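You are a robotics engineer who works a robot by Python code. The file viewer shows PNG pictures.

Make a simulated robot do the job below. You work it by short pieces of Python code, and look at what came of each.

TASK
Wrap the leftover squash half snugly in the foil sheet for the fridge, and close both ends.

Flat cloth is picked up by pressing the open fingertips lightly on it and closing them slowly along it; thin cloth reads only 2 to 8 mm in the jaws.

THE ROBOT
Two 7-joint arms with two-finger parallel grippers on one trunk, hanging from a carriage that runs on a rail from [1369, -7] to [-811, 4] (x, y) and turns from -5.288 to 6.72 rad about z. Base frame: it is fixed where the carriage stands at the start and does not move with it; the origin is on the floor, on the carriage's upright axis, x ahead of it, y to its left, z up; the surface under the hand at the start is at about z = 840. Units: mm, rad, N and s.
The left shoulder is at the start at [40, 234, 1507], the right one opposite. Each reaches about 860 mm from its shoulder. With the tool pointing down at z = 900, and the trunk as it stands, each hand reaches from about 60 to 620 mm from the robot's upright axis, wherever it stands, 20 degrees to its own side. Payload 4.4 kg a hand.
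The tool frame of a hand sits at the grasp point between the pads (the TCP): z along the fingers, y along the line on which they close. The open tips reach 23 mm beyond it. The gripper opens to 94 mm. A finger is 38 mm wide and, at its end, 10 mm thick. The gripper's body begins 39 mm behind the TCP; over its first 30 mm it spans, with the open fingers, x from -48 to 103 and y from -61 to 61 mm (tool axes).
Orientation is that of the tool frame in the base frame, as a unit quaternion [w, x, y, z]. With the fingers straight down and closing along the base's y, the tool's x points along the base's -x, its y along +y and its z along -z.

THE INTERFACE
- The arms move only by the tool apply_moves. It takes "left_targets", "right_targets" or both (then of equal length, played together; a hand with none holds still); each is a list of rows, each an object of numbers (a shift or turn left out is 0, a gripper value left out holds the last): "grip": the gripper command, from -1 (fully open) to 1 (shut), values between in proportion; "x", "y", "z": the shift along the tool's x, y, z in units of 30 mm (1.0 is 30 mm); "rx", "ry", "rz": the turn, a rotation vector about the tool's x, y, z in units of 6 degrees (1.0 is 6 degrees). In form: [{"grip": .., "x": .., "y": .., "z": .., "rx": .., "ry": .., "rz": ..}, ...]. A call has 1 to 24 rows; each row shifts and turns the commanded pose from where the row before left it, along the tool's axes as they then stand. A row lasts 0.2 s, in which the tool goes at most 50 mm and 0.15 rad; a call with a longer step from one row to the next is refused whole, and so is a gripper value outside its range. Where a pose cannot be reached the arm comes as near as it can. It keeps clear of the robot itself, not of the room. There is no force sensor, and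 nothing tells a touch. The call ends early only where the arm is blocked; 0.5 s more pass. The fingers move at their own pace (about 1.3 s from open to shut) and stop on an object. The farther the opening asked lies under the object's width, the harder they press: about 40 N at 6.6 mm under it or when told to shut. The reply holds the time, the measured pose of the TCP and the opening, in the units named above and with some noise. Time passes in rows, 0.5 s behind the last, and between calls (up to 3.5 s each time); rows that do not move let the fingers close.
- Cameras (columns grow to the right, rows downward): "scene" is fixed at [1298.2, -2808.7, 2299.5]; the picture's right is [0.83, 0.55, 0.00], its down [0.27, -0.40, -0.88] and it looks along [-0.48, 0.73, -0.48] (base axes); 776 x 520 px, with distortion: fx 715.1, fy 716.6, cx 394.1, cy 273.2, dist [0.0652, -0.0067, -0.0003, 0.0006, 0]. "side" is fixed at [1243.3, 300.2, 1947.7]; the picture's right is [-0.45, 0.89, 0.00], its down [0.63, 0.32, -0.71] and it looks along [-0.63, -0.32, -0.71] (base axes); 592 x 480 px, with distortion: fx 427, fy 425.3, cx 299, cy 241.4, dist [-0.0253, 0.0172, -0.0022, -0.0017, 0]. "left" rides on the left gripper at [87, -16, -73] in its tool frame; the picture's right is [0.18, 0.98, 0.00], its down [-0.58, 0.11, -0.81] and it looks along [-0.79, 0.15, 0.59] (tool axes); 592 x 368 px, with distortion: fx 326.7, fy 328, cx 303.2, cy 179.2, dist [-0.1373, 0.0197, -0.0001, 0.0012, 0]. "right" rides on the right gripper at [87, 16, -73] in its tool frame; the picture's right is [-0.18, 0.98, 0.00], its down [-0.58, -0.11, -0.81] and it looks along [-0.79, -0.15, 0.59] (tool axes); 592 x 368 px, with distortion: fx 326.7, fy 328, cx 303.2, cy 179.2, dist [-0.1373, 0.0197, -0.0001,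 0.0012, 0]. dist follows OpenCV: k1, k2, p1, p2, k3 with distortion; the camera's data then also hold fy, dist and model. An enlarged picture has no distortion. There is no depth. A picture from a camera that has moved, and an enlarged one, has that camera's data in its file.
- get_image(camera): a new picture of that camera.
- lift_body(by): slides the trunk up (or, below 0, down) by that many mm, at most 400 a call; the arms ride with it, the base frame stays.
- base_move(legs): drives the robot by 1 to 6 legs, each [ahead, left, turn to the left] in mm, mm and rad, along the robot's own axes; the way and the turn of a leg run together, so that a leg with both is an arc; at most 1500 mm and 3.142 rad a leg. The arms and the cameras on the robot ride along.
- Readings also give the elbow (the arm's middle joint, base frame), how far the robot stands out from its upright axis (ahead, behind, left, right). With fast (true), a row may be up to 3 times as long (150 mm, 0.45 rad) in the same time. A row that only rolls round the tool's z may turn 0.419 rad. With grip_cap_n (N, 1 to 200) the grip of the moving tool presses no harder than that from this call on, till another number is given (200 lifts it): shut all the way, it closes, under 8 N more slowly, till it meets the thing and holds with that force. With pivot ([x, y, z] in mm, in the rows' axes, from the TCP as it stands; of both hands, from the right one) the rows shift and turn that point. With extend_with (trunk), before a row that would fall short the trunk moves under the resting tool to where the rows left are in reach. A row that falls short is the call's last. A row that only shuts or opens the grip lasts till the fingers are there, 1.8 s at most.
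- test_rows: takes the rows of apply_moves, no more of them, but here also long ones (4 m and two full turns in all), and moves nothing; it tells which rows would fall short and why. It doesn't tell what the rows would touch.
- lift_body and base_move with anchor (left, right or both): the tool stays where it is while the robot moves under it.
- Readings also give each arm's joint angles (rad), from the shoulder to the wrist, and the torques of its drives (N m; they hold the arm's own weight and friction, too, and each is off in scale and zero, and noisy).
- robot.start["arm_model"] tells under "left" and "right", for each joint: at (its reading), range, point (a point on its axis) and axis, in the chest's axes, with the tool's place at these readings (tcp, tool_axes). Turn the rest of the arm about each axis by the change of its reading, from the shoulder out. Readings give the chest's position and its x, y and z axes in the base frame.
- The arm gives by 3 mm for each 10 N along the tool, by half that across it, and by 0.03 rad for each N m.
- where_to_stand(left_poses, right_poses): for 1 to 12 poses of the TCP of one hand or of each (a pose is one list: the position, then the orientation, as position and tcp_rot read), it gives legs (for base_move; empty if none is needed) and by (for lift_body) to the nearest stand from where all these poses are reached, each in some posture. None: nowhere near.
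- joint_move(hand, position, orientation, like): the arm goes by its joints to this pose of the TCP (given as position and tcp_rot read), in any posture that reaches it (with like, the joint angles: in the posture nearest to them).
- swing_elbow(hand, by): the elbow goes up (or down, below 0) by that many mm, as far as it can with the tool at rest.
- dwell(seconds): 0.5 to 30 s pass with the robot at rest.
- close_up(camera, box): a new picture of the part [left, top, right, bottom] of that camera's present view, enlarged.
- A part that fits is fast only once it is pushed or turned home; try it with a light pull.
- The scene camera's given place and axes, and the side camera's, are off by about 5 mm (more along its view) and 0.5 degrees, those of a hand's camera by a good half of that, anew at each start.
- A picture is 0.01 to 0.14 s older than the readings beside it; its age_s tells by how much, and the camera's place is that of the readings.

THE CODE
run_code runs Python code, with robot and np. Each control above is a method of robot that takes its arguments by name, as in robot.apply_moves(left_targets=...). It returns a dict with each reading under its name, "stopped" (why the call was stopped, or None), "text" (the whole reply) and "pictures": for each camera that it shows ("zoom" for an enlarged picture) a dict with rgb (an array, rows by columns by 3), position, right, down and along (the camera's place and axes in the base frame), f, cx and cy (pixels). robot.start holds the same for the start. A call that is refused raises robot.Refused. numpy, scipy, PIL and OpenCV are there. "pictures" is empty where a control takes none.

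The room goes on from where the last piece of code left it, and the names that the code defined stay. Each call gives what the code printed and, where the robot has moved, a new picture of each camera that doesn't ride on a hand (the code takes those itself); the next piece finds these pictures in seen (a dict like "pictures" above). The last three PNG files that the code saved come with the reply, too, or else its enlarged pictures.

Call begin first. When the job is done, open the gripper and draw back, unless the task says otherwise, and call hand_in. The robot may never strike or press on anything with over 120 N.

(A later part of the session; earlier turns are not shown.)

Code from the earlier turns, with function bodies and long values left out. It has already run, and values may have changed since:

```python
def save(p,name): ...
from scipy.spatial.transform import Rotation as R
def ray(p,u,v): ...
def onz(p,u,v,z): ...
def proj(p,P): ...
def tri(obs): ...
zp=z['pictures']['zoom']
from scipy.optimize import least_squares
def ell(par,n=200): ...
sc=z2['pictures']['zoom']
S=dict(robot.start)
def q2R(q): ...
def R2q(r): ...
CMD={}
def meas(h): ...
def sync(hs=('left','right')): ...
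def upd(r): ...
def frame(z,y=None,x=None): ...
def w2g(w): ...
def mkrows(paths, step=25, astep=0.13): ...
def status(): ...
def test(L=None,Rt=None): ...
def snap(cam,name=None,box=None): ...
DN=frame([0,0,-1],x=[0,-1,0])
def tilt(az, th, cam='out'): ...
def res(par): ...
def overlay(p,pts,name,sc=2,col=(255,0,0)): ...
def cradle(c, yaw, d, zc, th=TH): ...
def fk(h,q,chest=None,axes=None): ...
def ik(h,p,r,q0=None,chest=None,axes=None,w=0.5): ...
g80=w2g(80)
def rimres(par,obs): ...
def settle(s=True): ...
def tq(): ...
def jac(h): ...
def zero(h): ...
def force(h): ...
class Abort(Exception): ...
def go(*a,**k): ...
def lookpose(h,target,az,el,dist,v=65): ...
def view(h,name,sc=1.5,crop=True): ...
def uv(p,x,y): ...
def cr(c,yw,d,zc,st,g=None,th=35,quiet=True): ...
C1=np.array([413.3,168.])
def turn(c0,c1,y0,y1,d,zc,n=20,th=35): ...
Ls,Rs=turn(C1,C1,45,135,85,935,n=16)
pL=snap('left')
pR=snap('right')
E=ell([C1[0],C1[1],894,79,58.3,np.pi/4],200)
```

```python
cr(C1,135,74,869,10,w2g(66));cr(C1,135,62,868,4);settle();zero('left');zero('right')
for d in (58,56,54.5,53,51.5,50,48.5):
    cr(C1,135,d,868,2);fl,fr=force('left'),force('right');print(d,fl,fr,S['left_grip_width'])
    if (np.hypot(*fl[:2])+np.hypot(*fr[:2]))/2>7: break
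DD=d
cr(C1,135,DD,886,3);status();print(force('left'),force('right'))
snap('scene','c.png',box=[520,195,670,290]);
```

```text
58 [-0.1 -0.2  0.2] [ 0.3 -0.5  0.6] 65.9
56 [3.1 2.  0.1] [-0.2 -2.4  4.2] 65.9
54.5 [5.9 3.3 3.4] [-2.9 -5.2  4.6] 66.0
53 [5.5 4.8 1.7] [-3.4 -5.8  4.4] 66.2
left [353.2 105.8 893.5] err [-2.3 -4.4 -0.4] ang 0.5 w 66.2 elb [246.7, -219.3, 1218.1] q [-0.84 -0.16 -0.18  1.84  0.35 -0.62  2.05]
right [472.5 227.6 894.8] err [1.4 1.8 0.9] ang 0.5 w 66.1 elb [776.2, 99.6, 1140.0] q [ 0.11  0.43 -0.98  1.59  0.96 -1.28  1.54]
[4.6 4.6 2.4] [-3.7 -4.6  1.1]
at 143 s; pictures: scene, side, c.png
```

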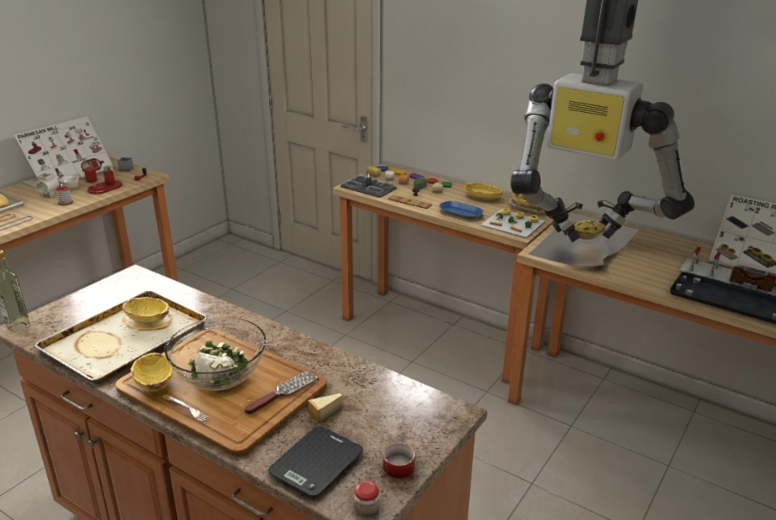

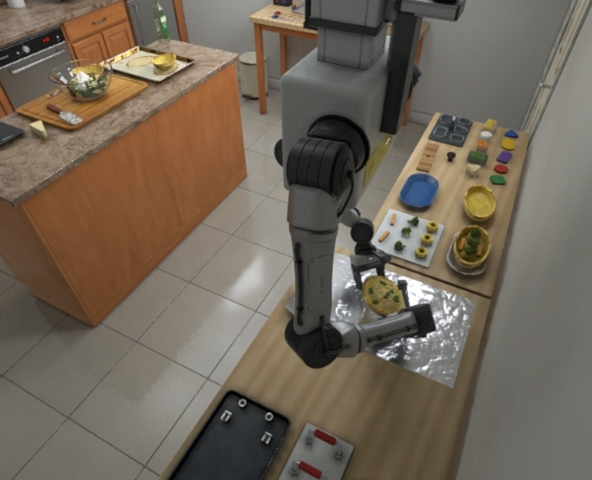

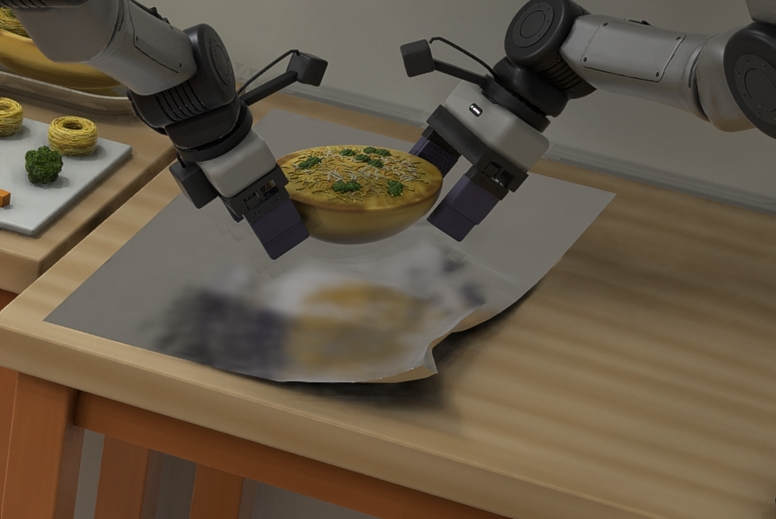

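```python
C2=np.array([412.,168.])
Ls,Rs=turn(C1,C2,135,90,DD,886)
go(L=Ls,Rt=Rs,step=7)
cr(C2,90,DD,872,4);cr(C2,90,DD,867.5,2);status()
cr(C2,90,DD+7,868,2);cr(C2,90,78,872,5);cr(C2,90,90,935,15);cr(C2,90,110,990,20)
go(L=[([300,200,1050],R.from_euler('x',-25,degrees=True)*DN,-1)],Rt=[([520,200,1050],R.from_euler('x',-25,degrees=True)*DN,-1)],step=25);settle()
pL=snap('left');pR=snap('right')
E=ell([C2[0],C2[1],894,77.5,58,0],200)
overlay(pL,E,'a.png');overlay(pR,E,'b.png');snap('scene','c.png',box=[520,195,670,290]);
```

```text
every row is in reach
left [326.9 164.9 894.7] err [-3.3 -3.1  0.8] ang 0.6 w 66.0 elb [102.6, -109.8, 1147.0] q [-0.48  0.23 -0.4   1.82  0.63 -1.08  1.78]
right [494.8 166.8 893.8] err [ 1.  -1.2 -0.1] ang 0.3 w 66.6 elb [799.7, -45.5, 1152.0] q [-0.32  0.48 -0.72  1.82  0.68 -0.88  2.09]
left [328.3 165.4 875.5] err [-1.9 -2.6  0.1] ang 0.6 w 66.0 elb [109.2, -106.6, 1142.1] q [-0.46  0.22 -0.4   1.75  0.64 -1.04  1.75]
right [494.1 168.3 875.7] err [0.3 0.3 0.3] ang 0.3 w 66.6 elb [798.3, -37.7, 1151.6] q [-0.3   0.47 -0.74  1.74  0.7  -0.83  2.06]
left [ 300.   197.9 1050.9] err [ 0.  -2.1  0.9] ang 0.5 w 92.3 elb [-3.6, 146.6, 1177.6] q [ 0.31  0.58 -1.16  2.15  0.95 -1.83  1.33]
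right [ 519.8  200.4 1050.1] err [-0.2  0.4  0.1] ang 0.3 w 93.8 elb [828.5, 162.2, 1181.5] q [ 0.34  0.59 -1.19  2.15  0.96 -1.8   1.36]
at 159 s; pictures: scene, side, a.png, b.png, c.png
```

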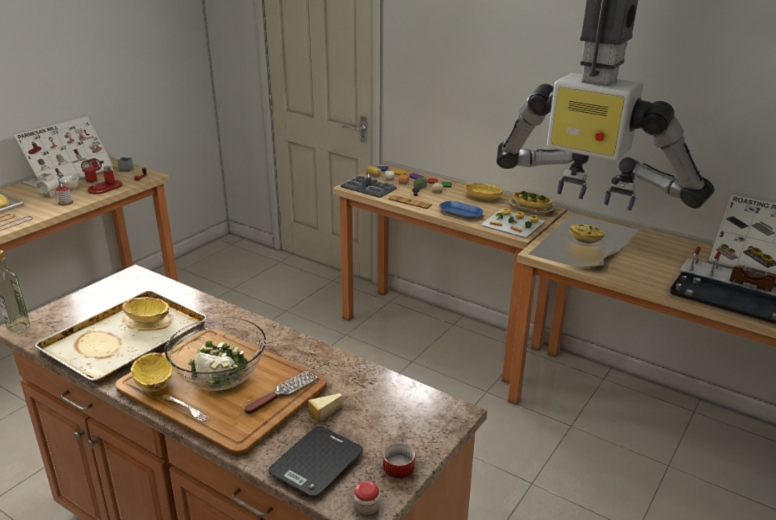

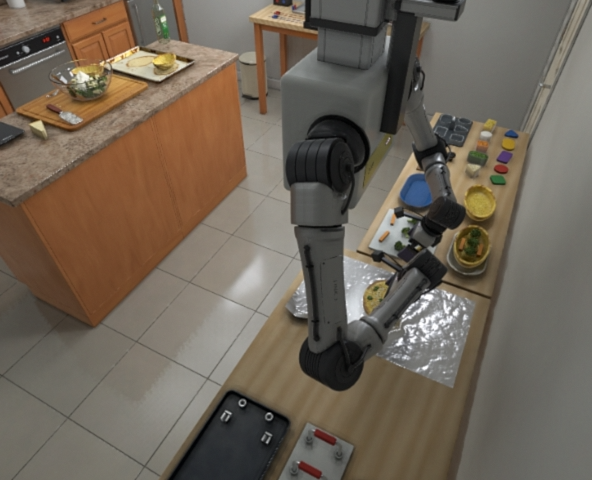

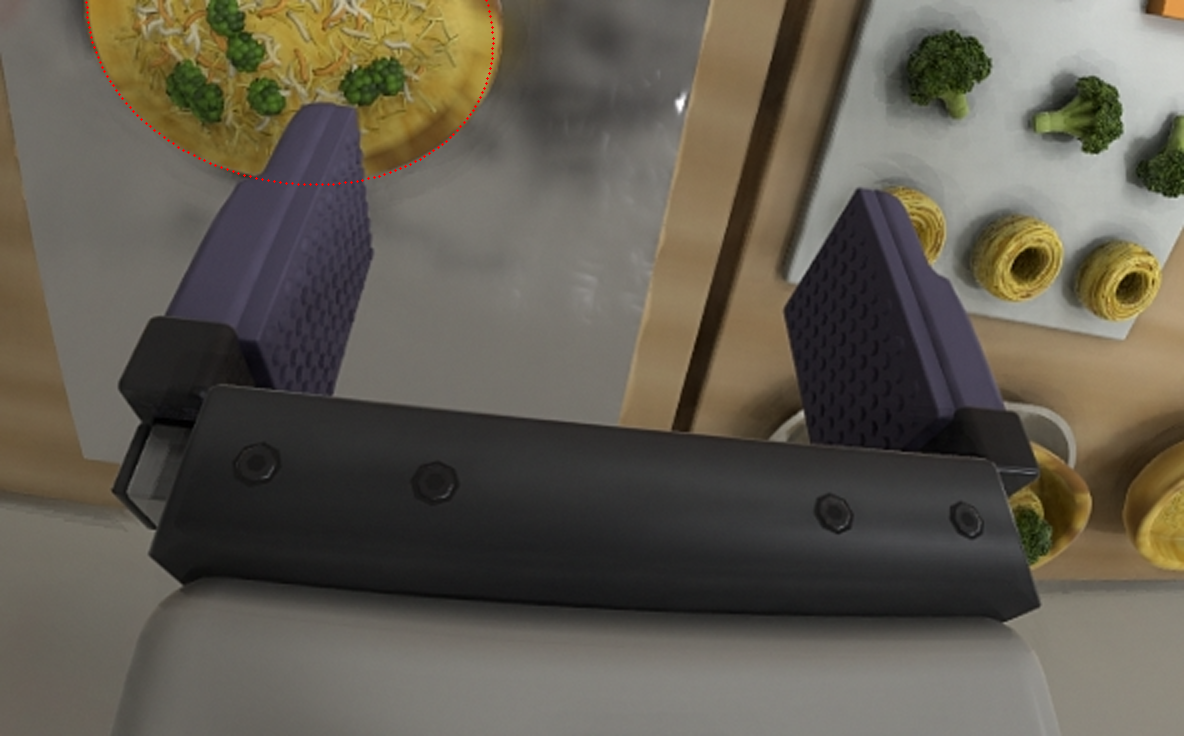

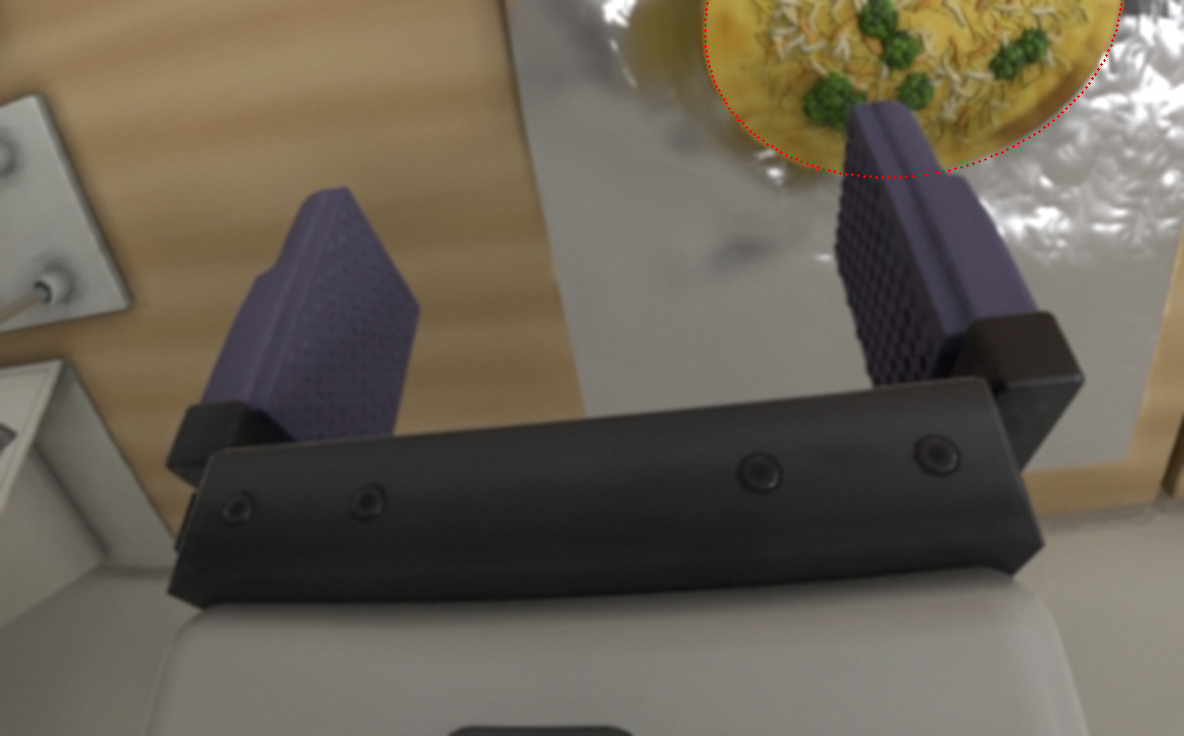

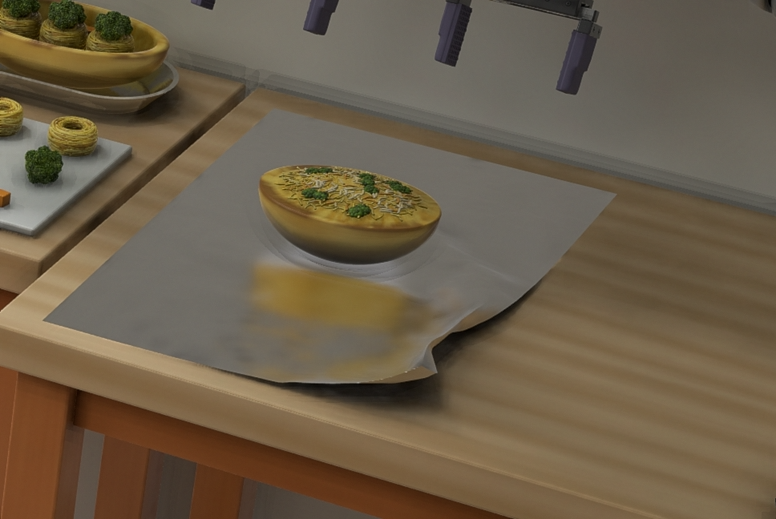

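```python
go(Rt=[([540,100,960],DN,w2g(2)),([520,95,885],DN)],step=25,quiet=True);settle()
for y in (95,55,15,-25,-65):
    x0=522 if y>80 else 515
    go(Rt=[([x0,y,890],DN),([x0,y,865],DN),([572,y,864.5],DN,None,7),([572,y,900],DN)],step=14,quiet=True)
go(Rt=[([600,60,990],DN)],step=25)
snap('scene','c.png',box=[520,195,670,290]);
```

```text
left [ 299.5  196.8 1050.3] err [-0.5 -0.9 -0.6] ang 0.0 w 92.3 elb [-5.9, 145.8, 1179.1] q [ 0.31  0.58 -1.16  2.15  0.95 -1.83  1.33]
right [598.2  59.6 990.5] err [-1.8 -0.4  0.5] ang 0.1 w 1.3 elb [914.6, 44.1, 1226.1] q [-0.    0.89 -1.5   2.32  0.05 -1.44  1.52]
at 183 s; pictures: scene, side, c.png
```

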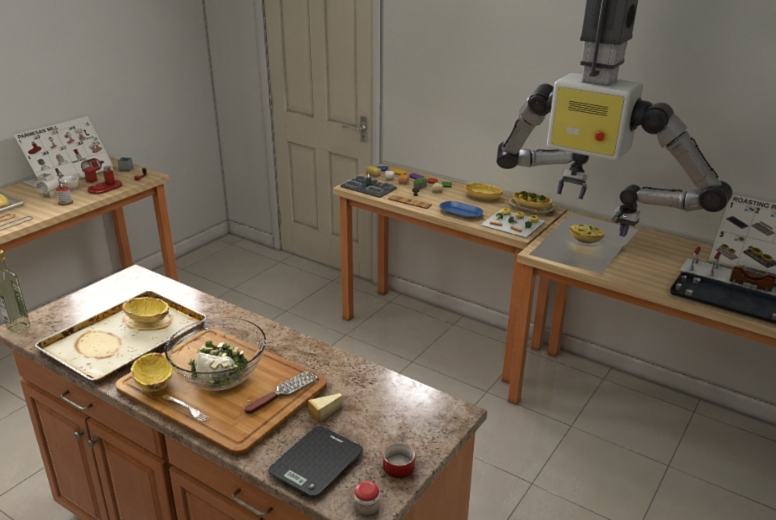

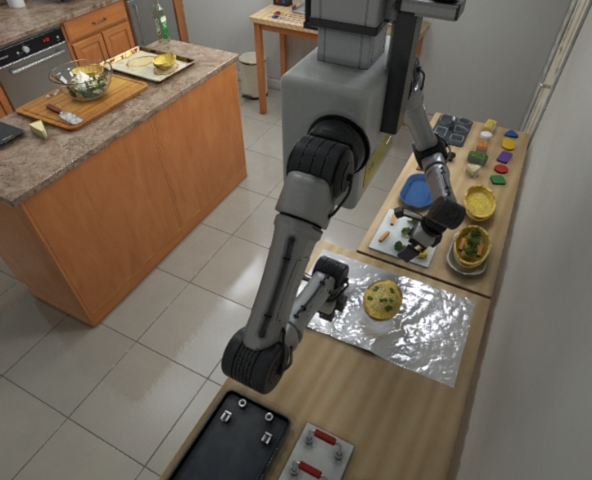

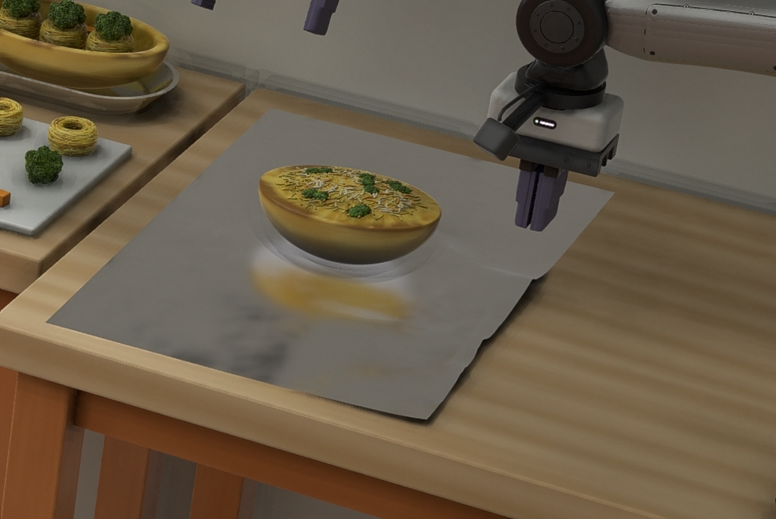

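```python
RL=tilt(0,0);RR=tilt(180,0)
def rx(a): return R.from_euler('x',a,degrees=True)
XL,XR=332.,492.
pl=[([XL,0,960],RL),([XL,-87,900],RL),([XL,-87,862],RL),([XL,20,1000],RL),([XL,130,1040],rx(-10)*RL),([XL,275,920],rx(-45)*RL)]
pr=[([XR,0,960],RR),([XR,-87,900],RR),([XR,-87,862],RR),([XR,20,1000],RR),([XR,130,1040],rx(-10)*RR),([XR,275,920],rx(-45)*RR)]
test(L=pl,Rt=pr)
print(rx(-45).apply([0,0,-1]))
for a,b in zip(pl,pr): print(ik('left',*a,q0=[0,.7,-1.3,2,0,-1.4,0]),ik('right',*b,q0=[0,.7,-1.3,2,0,-1.4,0]))
```

```text
every row is in reach
[ 0.         -0.70710678 -0.70710678]
(array([-0.15,  0.55, -1.51,  2.12, -0.12, -1.56, -0.06]), 0.0, array([   7.,  -15., 1156.])) (array([-0.16,  0.55, -1.51,  2.12, -0.13, -1.56, -0.04]), 0.0, array([ 817.,   -9., 1157.]))
(array([-0.28,  0.52, -1.58,  1.86, -0.29, -1.36,  0.06]), 0.0, array([  21.,  -60., 1159.])) (array([-0.29,  0.51, -1.57,  1.86, -0.29, -1.36,  0.08]), 0.0, array([ 802.,  -54., 1159.]))
(array([-0.27,  0.48, -1.56,  1.73, -0.28, -1.26,  0.07]), 0.0, array([  33.,  -57., 1153.])) (array([-0.27,  0.47, -1.56,  1.72, -0.28, -1.26,  0.09]), 0.0, array([ 790.,  -51., 1153.]))
(array([-0.12,  0.56, -1.5 ,  2.25, -0.08, -1.69, -0.08]), 0.0, array([   6.,   -4., 1155.])) (array([-0.13,  0.56, -1.5 ,  2.25, -0.09, -1.68, -0.06]), 0.0, array([ 818.,    2., 1156.]))
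(array([ 0.13,  0.52, -1.29,  2.29,  0.45, -1.84, -0.15]), 0.0, array([  16.,   87., 1152.])) (array([ 0.12,  0.53, -1.29,  2.3 ,  0.45, -1.83, -0.13]), 0.0, array([ 809.,   93., 1153.]))
(array([ 0.32,  0.23, -0.96,  1.3 ,  0.97, -1.88, -0.74]), 0.0, array([ 116.,  168., 1141.])) (array([ 0.31,  0.25, -0.96,  1.32,  0.98, -1.87, -0.73]), 0.0, array([ 711.,  171., 1141.]))
at 183 s; pictures: scene, side
```

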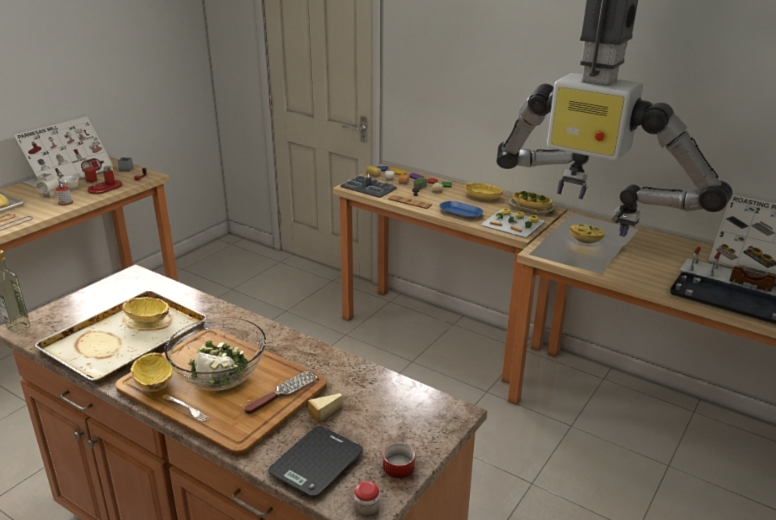

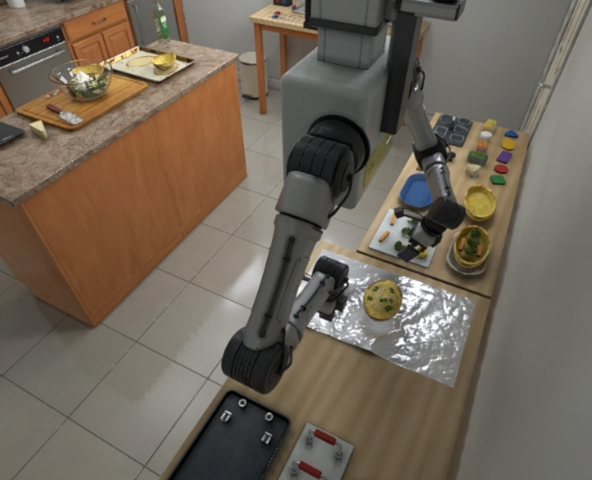

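```python
g30=w2g(32)
go(L=[([XL-20,40,990],RL,g30),([XL,-87,880],RL)],Rt=[([XR+20,40,990],RR,g30),([XR,-87,880],RR)],step=20);settle()
pL=snap('left','a.png');pR=snap('right','b.png')
```

```text
left [329.3 -87.5 879.5] err [-2.7 -0.5 -0.5] ang 0.3 w 32.4 elb [61.2, 75.4, 1135.1] q [ 0.16  0.38 -2.16  1.79 -0.07 -1.39  0.54]
right [491.8 -86.5 881.4] err [-0.2  0.5  1.4] ang 0.2 w 32.6 elb [763.8, 69.5, 1133.7] q [ 0.11  0.4  -2.08  1.79 -0.1  -1.39  0.5 ]
at 189 s; pictures: scene, side, a.png, b.png
```

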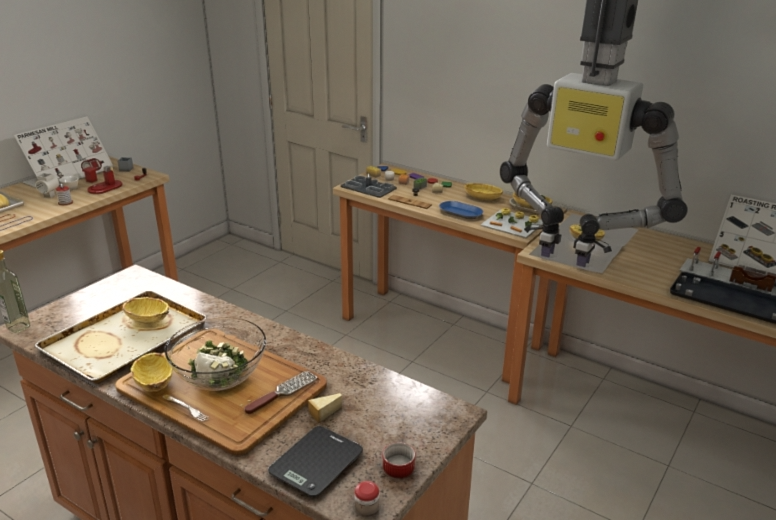

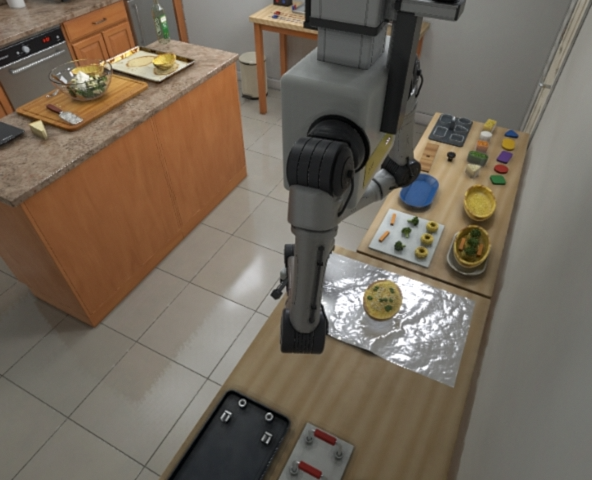

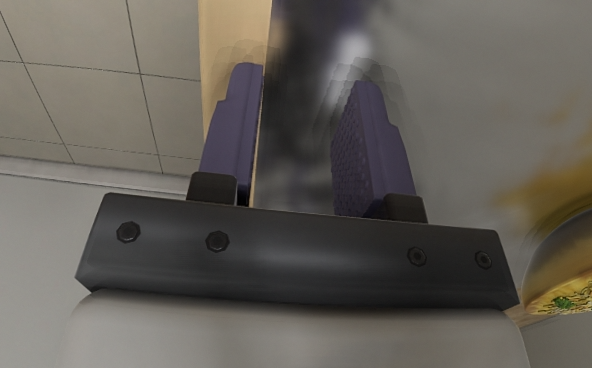

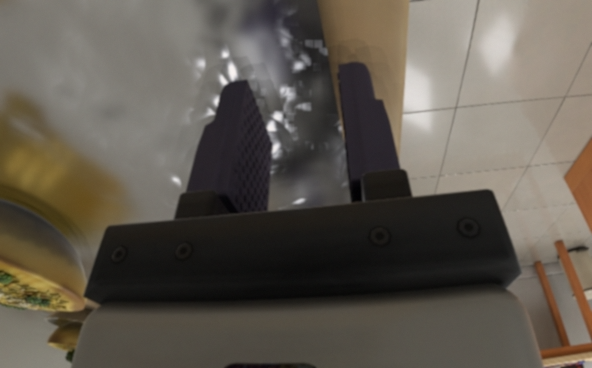

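```python
eL=[onz(pL,272,5,841),onz(pL,267,55,841),onz(pL,253,200,841)];eR=[onz(pR,319,5,841),onz(pR,329,60,841),onz(pR,340,120,841)];print(eL,eR)
def touch(hs,pos,rot,z0,zs,lim=-4):
    # lower each hand until it presses lightly; returns commanded z
    zc={h:z0 for h in hs};done={h:False for h in hs}
    def mv(st):
        go(L=[([*pos['left'],zc['left']],rot['left'])] if 'left' in hs else None,Rt=[([*pos['right'],zc['right']],rot['right'])] if 'right' in hs else None,step=st,quiet=True)
    mv(4)
    for h in hs: zero(h)
    for zz in zs:
        for h in hs:
            if not done[h]: zc[h]=zz
        mv(3)
        for h in hs:
            f=force(h);print(h,zc[h],S[h+'_position'],f)
            if f[2]<lim: done[h]=True
        if all(done.values()): break
    return zc
yl=eL[1][1]-1.5+16;yr=eR[1][1]-1.5+16
zc=touch(['left','right'],{'left':(XL,yl),'right':(XR,yr)},{'left':RL,'right':RR},868,(864.5,863,862,861,860))
```

```text
[array([ 294.2, -105.3,  841. ]), array([ 314.3, -104.9,  841. ]), array([ 418.6, -103.5,  841. ])] [array([526.5, -98.4, 841. ]), array([503.7, -99. , 841. ]), array([ 470.5, -100.1,  841. ])]
left 864.5 [333.1, -90.8, 863.8] [ 1.4 -0.8 -3.2]
right 864.5 [492.8, -85.6, 864.1] [ 0.2  0.4 -4.8]
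left 863 [332.9, -90.7, 863.8] [ 1.3 -0.7 -9.1]
right 864.5 [492.8, -85.6, 864.1] [-0.   0.2 -4.7]
at 191 s; pictures: scene, side
```

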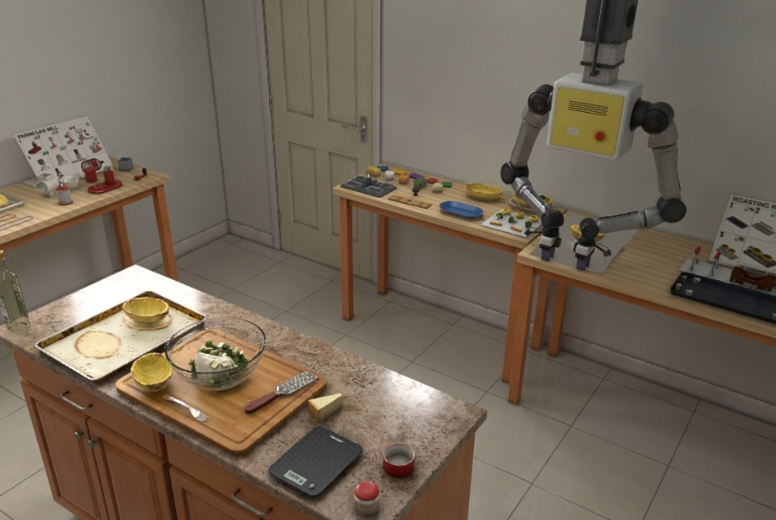

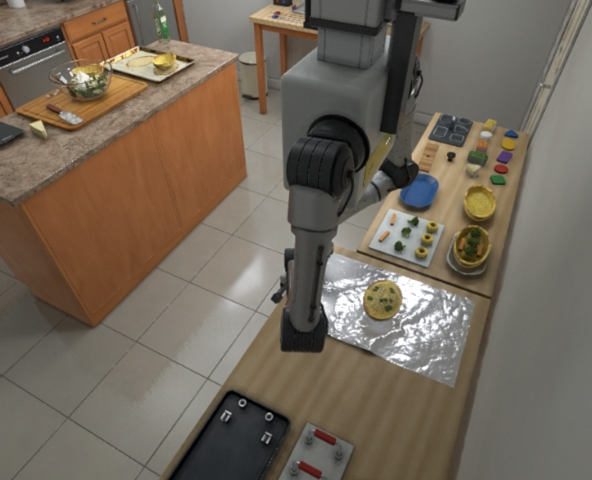

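```python
zl,zr=863.5,863.7
go(L=[([XL,yl,zl],RL),([XL,yl+15,zl],RL,w2g(2),12),(None,None,None,1)],Rt=[([XR,yr,zr],RR),([XR,yr+15,zr],RR,w2g(2),12),(None,None,None,1)],grip_cap_n=20)
go(L=[(None,None,1)],Rt=[(None,None,1)],quiet=True);print(S['left_grip_width'],S['right_grip_width'])
pL=snap('left','a.png');pR=snap('right','b.png');snap('scene','c.png',box=[510,205,660,300]);
```

```text
left [334.3 -76.9 863.2] err [ 2.3 -1.5 -0.3] ang 0.2 w 1.7 elb [65.4, 77.4, 1132.8] q [ 0.17  0.37 -2.13  1.74 -0.04 -1.34  0.52]
right [490.4 -69.9 864.3] err [-1.6 -0.4  0.6] ang 0.3 w 1.7 elb [764.1, 76.7, 1132.0] q [ 0.14  0.39 -2.07  1.75 -0.06 -1.33  0.49]
1.8 1.8
at 195 s; pictures: scene, side, a.png, b.png, c.png
```

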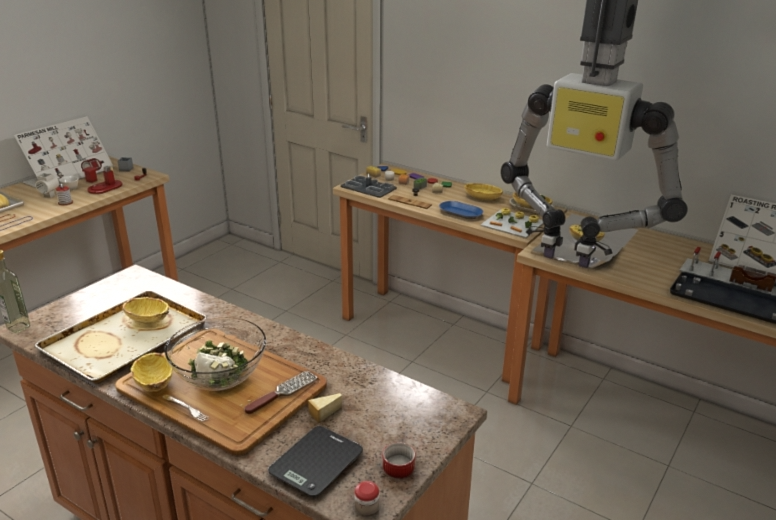

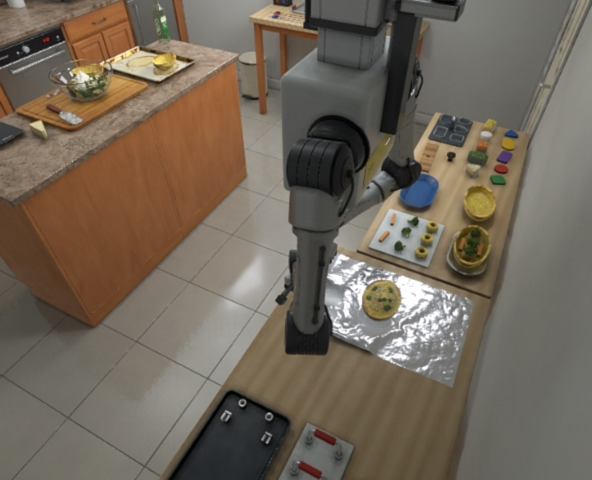

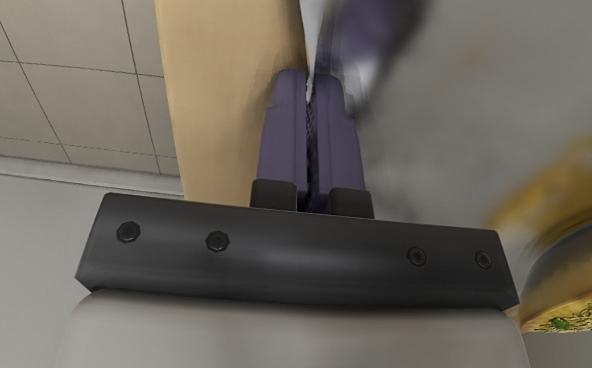

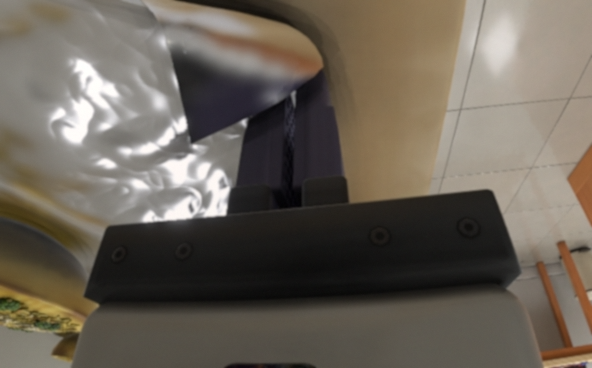

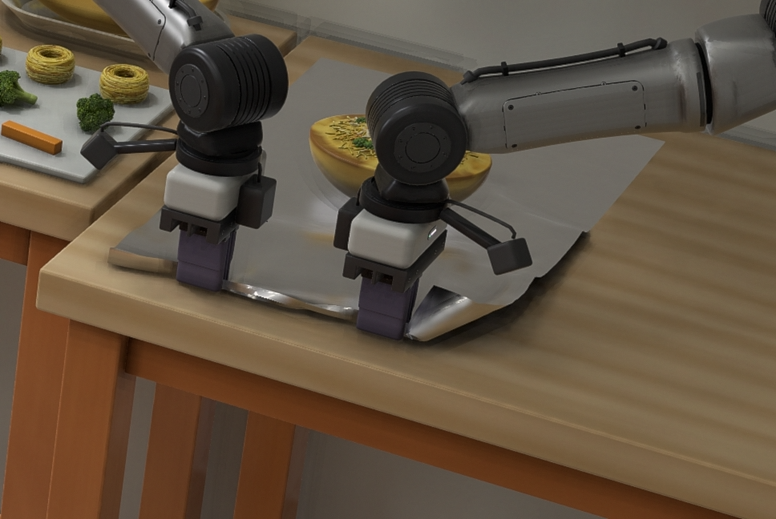

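```python
def section(yc,side,b=59,c=55,top=901):
    # hull from bottom centre, up the given side (-1 near, +1 far), over the top
    t=np.linspace(0,np.pi/2,30);pts=[(yc+side*b*np.sin(a)**.9,895.5-c*np.cos(a)**.9) for a in t[:-1]]+[(yc+side*b,895.5)]
    pts+=[(yc+side*30,top),(yc-side*30,top),(yc-side*b,895.5)]
    return np.array(pts)
def invol(yc,side,Ltot,phi):
    P=section(yc,side);d=np.array([side*np.cos(np.radians(phi)),np.sin(np.radians(phi))]);s=0;i=0
    while i<len(P)-1:
        e=P[i+1]-P[i];a=np.degrees(np.arctan2(e[1],side*e[0]))%360
        if a>phi and a<359: break
        s+=np.linalg.norm(e);i+=1
    return P[i]+d*(Ltot-s)
def flap_wp(yc,side,Ltot,phi,lean,dy=(0,0)):
    y,zz=invol(yc,side,Ltot,phi);out=[]
    for x,r0,d in((XL,RL,dy[0]),(XR,RR,dy[1])):
        r=rx(lean)*r0;out.append((np.array([x,y+d,zz])-r.apply([0,0,23]),r))
    return out
for ph in(0,20,45,90,135,170,180,190): print(ph,invol(168,-1,238,ph).round())
Ls=[];Rs=[]
for ph in (5,10,20,30,40,50,60,70,80,90):
    k=max(0,1-ph/60);a,b=flap_wp(168,-1,238-ph/10,ph,0,(-3*k,3*k));Ls.append(a);Rs.append(b)
go(L=Ls,Rt=Rs,step=14)
pL=snap('left','a.png');pR=snap('right','b.png');snap('scene','c.png',box=[510,170,680,285]);
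```

```text
0 [-70. 840.]
20 [-57. 917.]
45 [-10. 990.]
90 [ 109. 1042.]
135 [213. 999.]
170 [253. 921.]
180 [255. 901.]
190 [254. 891.]
left [ 334.1  109.6 1054.1] err [ 2.1  0.6 -2. ] ang 0.1 w 1.8 elb [23.8, 203.0, 1190.7] q [ 0.54  0.5  -1.85  2.38  0.4  -1.74  0.33]
right [ 490.9  109.2 1054.8] err [-1.1  0.2 -1.3] ang 0.3 w 1.8 elb [804.5, 192.8, 1182.9] q [ 0.48  0.53 -1.79  2.39  0.36 -1.76  0.29]
at 202 s; pictures: scene, side, a.png, b.png, c.png
```

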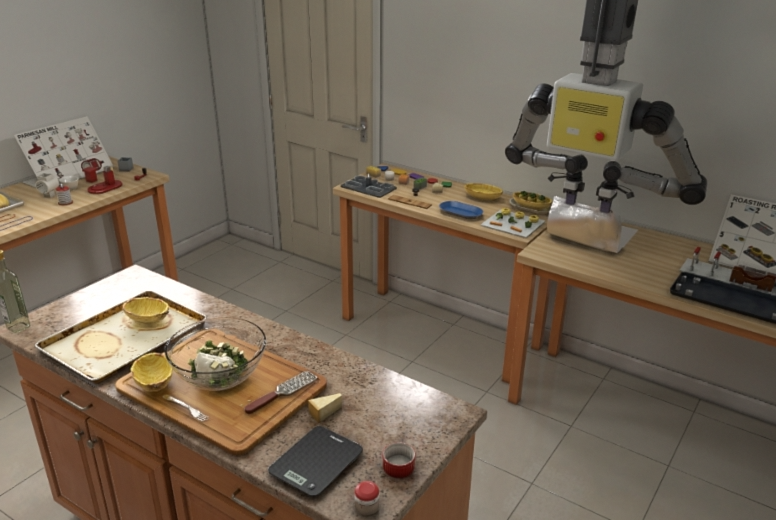

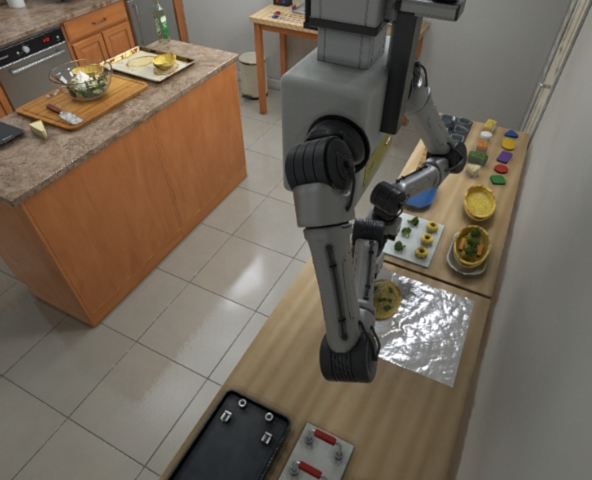

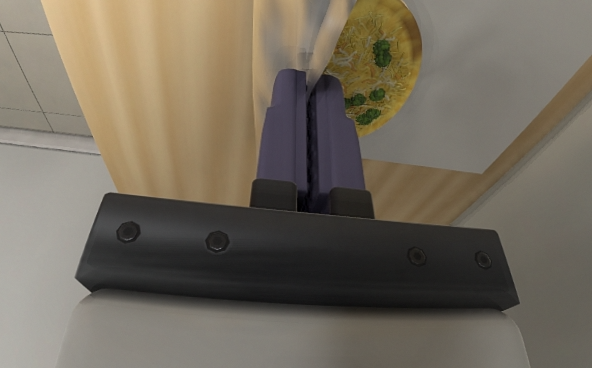

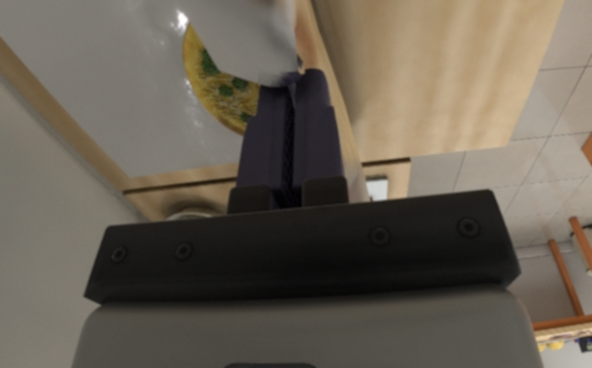

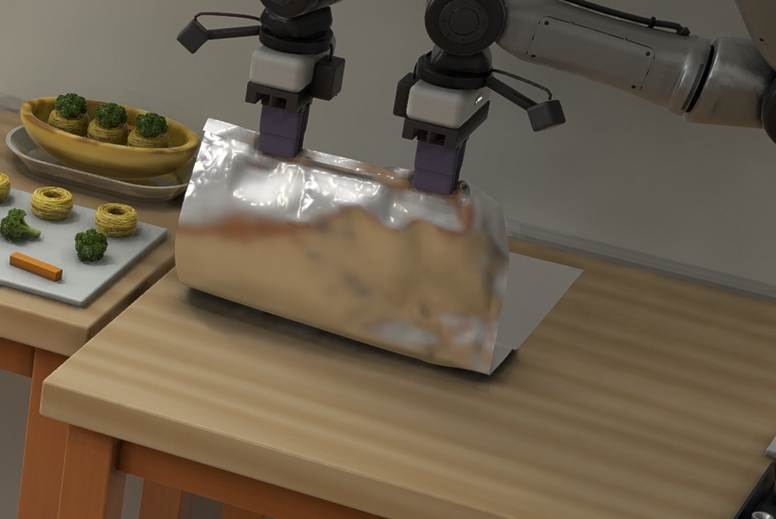

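```python
Ls=[];Rs=[]
for ph in (100,110,120,130,140,150,160,170):
    a,b=flap_wp(168,-1,231,ph,-min(45,(ph-90)*0.6));Ls.append(a);Rs.append(b)
test(L=Ls,Rt=Rs)
go(L=Ls,Rt=Rs,step=10);print(S['stands out'])
pL=snap('left','a.png');pR=snap('right','b.png');snap('scene','c.png',box=[510,170,680,285]);
```

```text
every row is in reach
left [333.8 264.  934.1] err [ 1.8  1.3 -2.3] ang 0.3 w 1.8 elb [70.3, 251.7, 1200.2] q [ 0.65  0.36 -1.56  1.39  1.45 -1.52 -0.55]
right [492.3 259.6 933.6] err [ 0.3 -3.1 -2.8] ang 0.2 w 1.8 elb [754.1, 246.7, 1191.1] q [ 0.6   0.38 -1.48  1.41  1.4  -1.56 -0.54]
[445.0, 94.0, 405.0, 418.0]
at 207 s; pictures: scene, side, a.png, b.png, c.png
```

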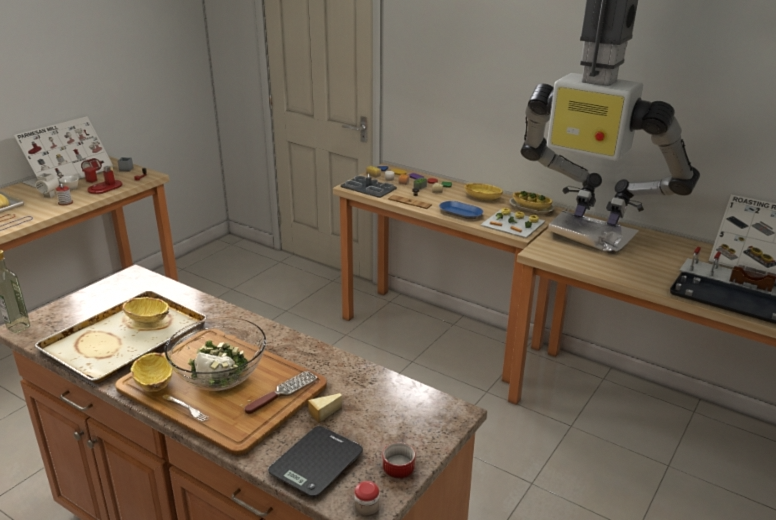

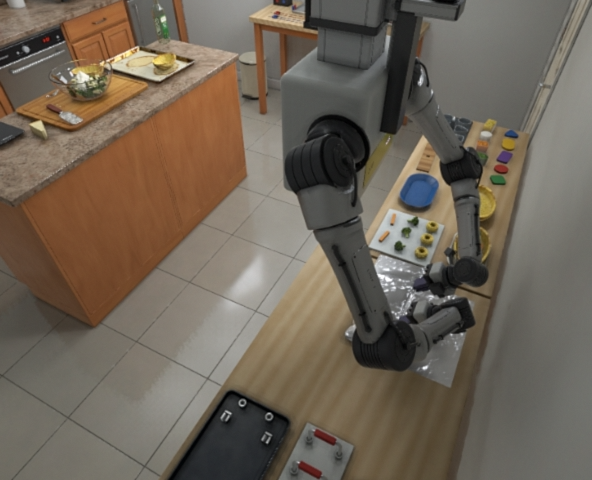

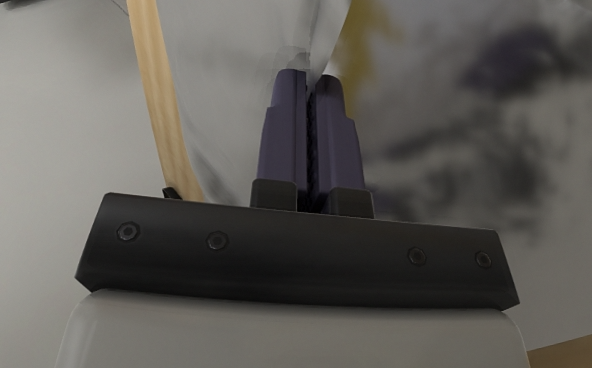

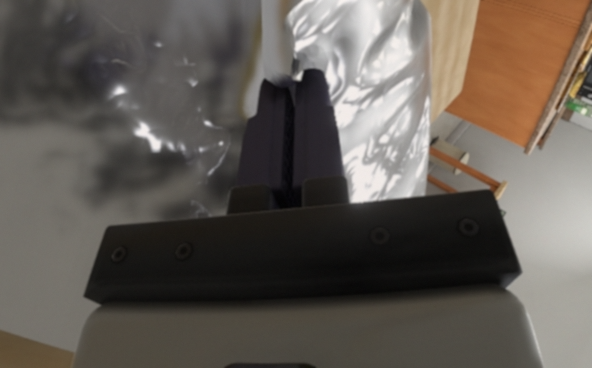

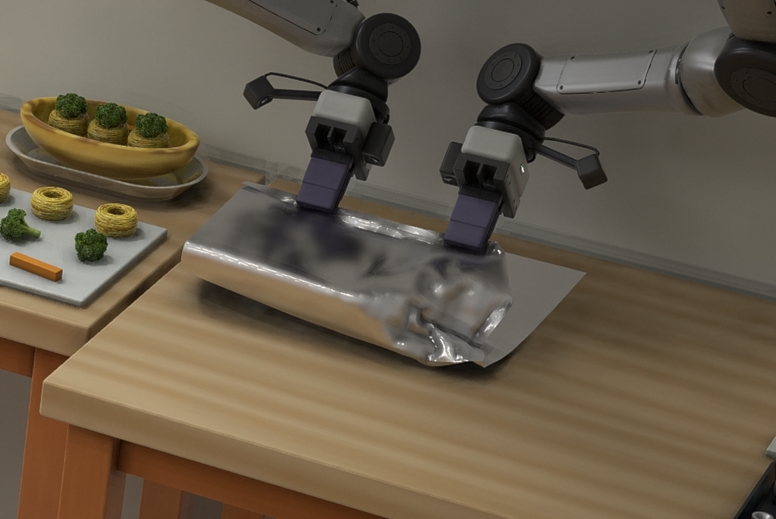

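```python
def calib(p,px,W):
    def mk(x):
        r=R.from_rotvec(x);q=dict(p)
        for k in('right','down','along'): q[k]=r.apply(p[k])
        return q
    s=least_squares(lambda x:np.concatenate([proj(mk(x),w)-np.array(u) for u,w in zip(px,W)]+[x*50]),[0,0,0]);print(s.fun.round(1));return R.from_rotvec(s.x)
W4=[(247,-104,840.5),(577,-100,840.5),(577,436,840.5),(246,437,840.5)]
RC={'scene':calib(sc,[(110,334),(392,412),(543,239),(288,178)],W4),'side':calib(zp,[(32,214),(467,401),(523,184)],[W4[1],W4[2],W4[3]])}
_snap=snap
def snap(cam,name=None,box=None):
    p=dict(_snap(cam,name,box))
    if cam in RC:
        for k in('right','down','along'): p[k]=RC[cam].apply(p[k])
    return p
def onx(p,u,v,x):
    o,d=ray(p,u,v);return (o+d*(x-o[0])/d[0]).round(1)
def ony(p,u,v,y):
    o,d=ray(p,u,v);return (o+d*(y-o[1])/d[1]).round(1)
ps=snap('scene',None,box=[510,170,680,285])
print([onx(ps,u,v,247) for u,v in[(186,245),(183,265),(200,282),(248,186)]],onz(ps,585,272,840.5))
zero('left');zero('right')
for ph,Lt in((175,236),(180,241)):
    a,b=flap_wp(168,-1,Lt,ph,-45);go(L=[a],Rt=[b],step=4,quiet=True);print(force('left'),force('right'))
ps=snap('scene','c.png',box=[530,195,650,275]);pL=snap('left','a.png');pR=snap('right','b.png')
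```

```text
[-0.6  0.4  1.7  2.5  1.3  0.7 -2.6 -3.6  0.4 -0.7  0.1]
[ 0.7  0.8 -1.9  0.7  1.2 -1.4  0.1 -0.   0.3]
[array([247. , 120.7, 900.4]), array([247. , 119.7, 878.2]), array([247. , 177.7, 836.1]), array([247. , 286. , 906.5])] [574.5 429.4 840.5]
[ 0.6  0.3 -0.1] [-1.4  1.  -0.7]
[ 1.7  1.7 -1.3] [-0.9  0.2 -0.4]
at 209 s; pictures: scene, side, c.png, a.png, b.png
```

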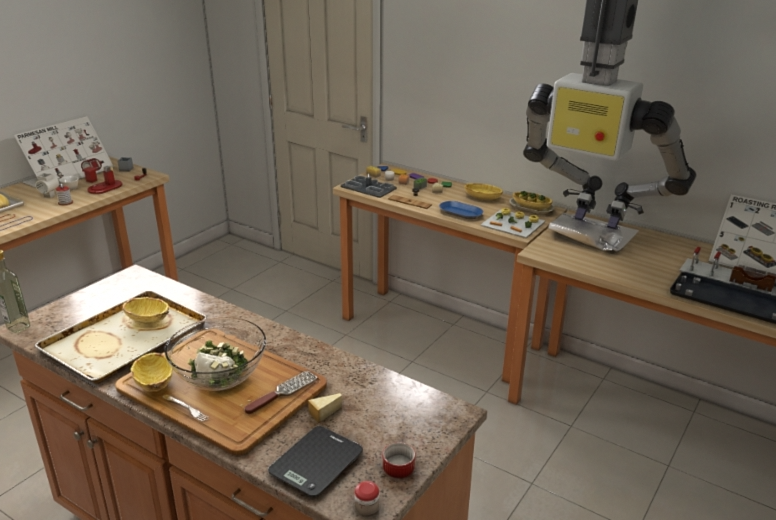

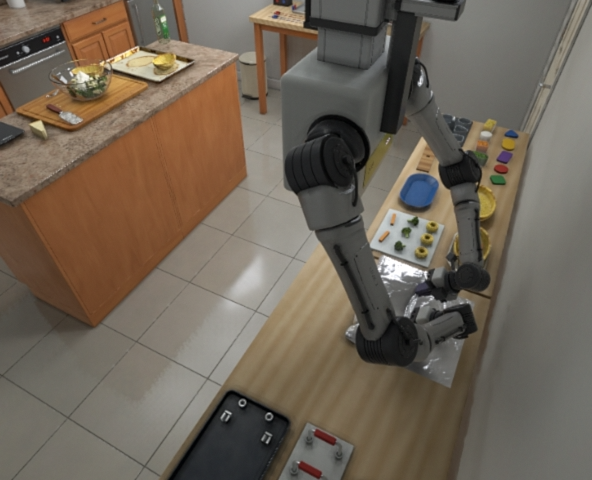

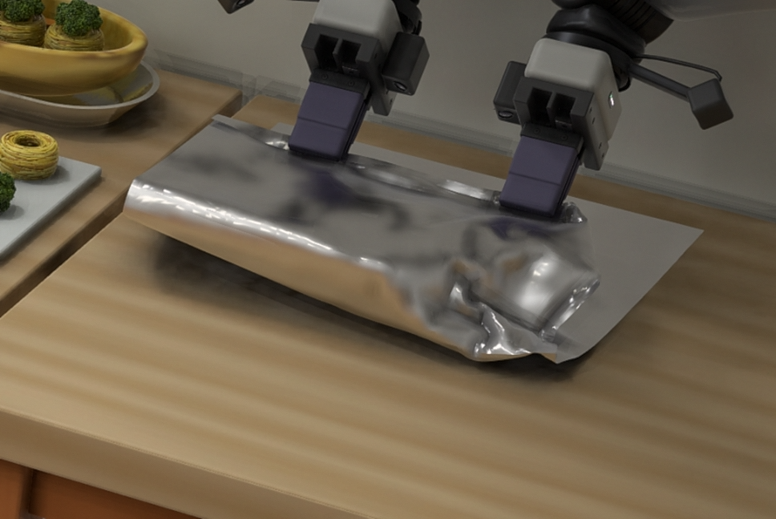

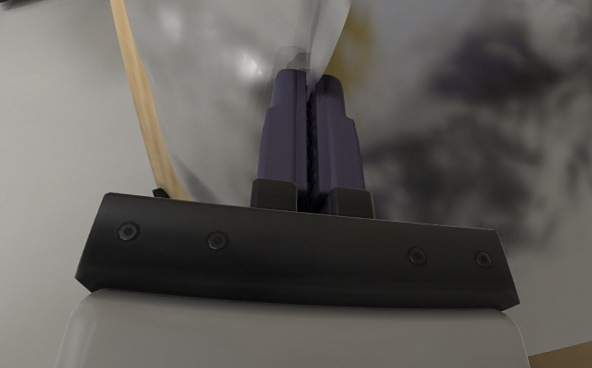

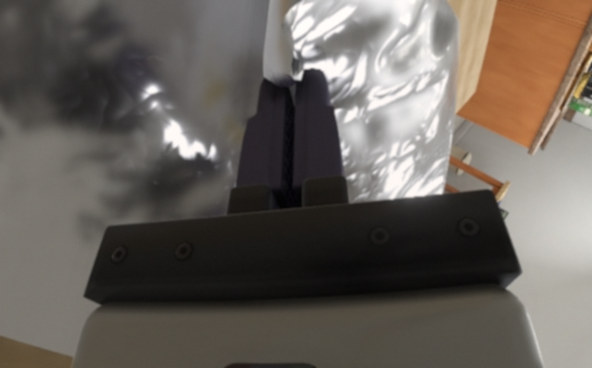

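```python
Ls=[];Rs=[]
for ph in (195,210,225,240):
    a,b=flap_wp(168,-1,240,ph,-45);Ls.append(a);Rs.append(b);print(invol(168,-1,240,ph).round())
go(L=Ls,Rt=Rs,step=4);print(force('left'),force('right'))
ps=snap('scene','a.png',box=[530,195,650,275])
go(L=[(None,None,w2g(14))],Rt=[(None,None,w2g(14))],quiet=True)
pl_,rl_=CMD['left'];pr_,rr_=CMD['right']
go(L=[(pl_+[0,22,18],rl_),(pl_+[0,25,60],rl_),([300,240,1000],RL)],Rt=[(pr_+[0,22,18],rr_),(pr_+[0,25,60],rr_),([540,240,1000],RR)],step=12)
ps=snap('scene','c.png',box=[530,195,650,275])
```

```text
[256. 888.]
[253. 881.]
[248. 875.]
[242. 870.]
left [334.6 258.  884.9] err [ 2.6 -0.1 -1.2] ang 0.4 w 1.8 elb [96.2, 244.5, 1185.0] q [ 0.6   0.29 -1.57  1.2   1.42 -1.46 -0.66]
right [492.1 258.8 884.2] err [ 0.1  0.7 -1.9] ang 0.3 w 1.8 elb [731.5, 237.7, 1178.9] q [ 0.56  0.31 -1.52  1.22  1.39 -1.48 -0.65]
[-1.7 -1.3 -3.6] [ 1.6 -1.8 -2.7]
left [302.3 239.1 998.7] err [ 2.3 -0.9 -1.3] ang 0.3 w 13.6 elb [-16.9, 227.7, 1230.8] q [ 0.66  0.62 -1.69  2.1   0.59 -1.44  0.02]
right [541.5 237.9 996.9] err [ 1.5 -2.1 -3.1] ang 0.5 w 13.6 elb [856.7, 211.5, 1229.2] q [ 0.58  0.7  -1.61  2.13  0.56 -1.43 -0.03]
at 216 s; pictures: scene, side, a.png, c.png
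```

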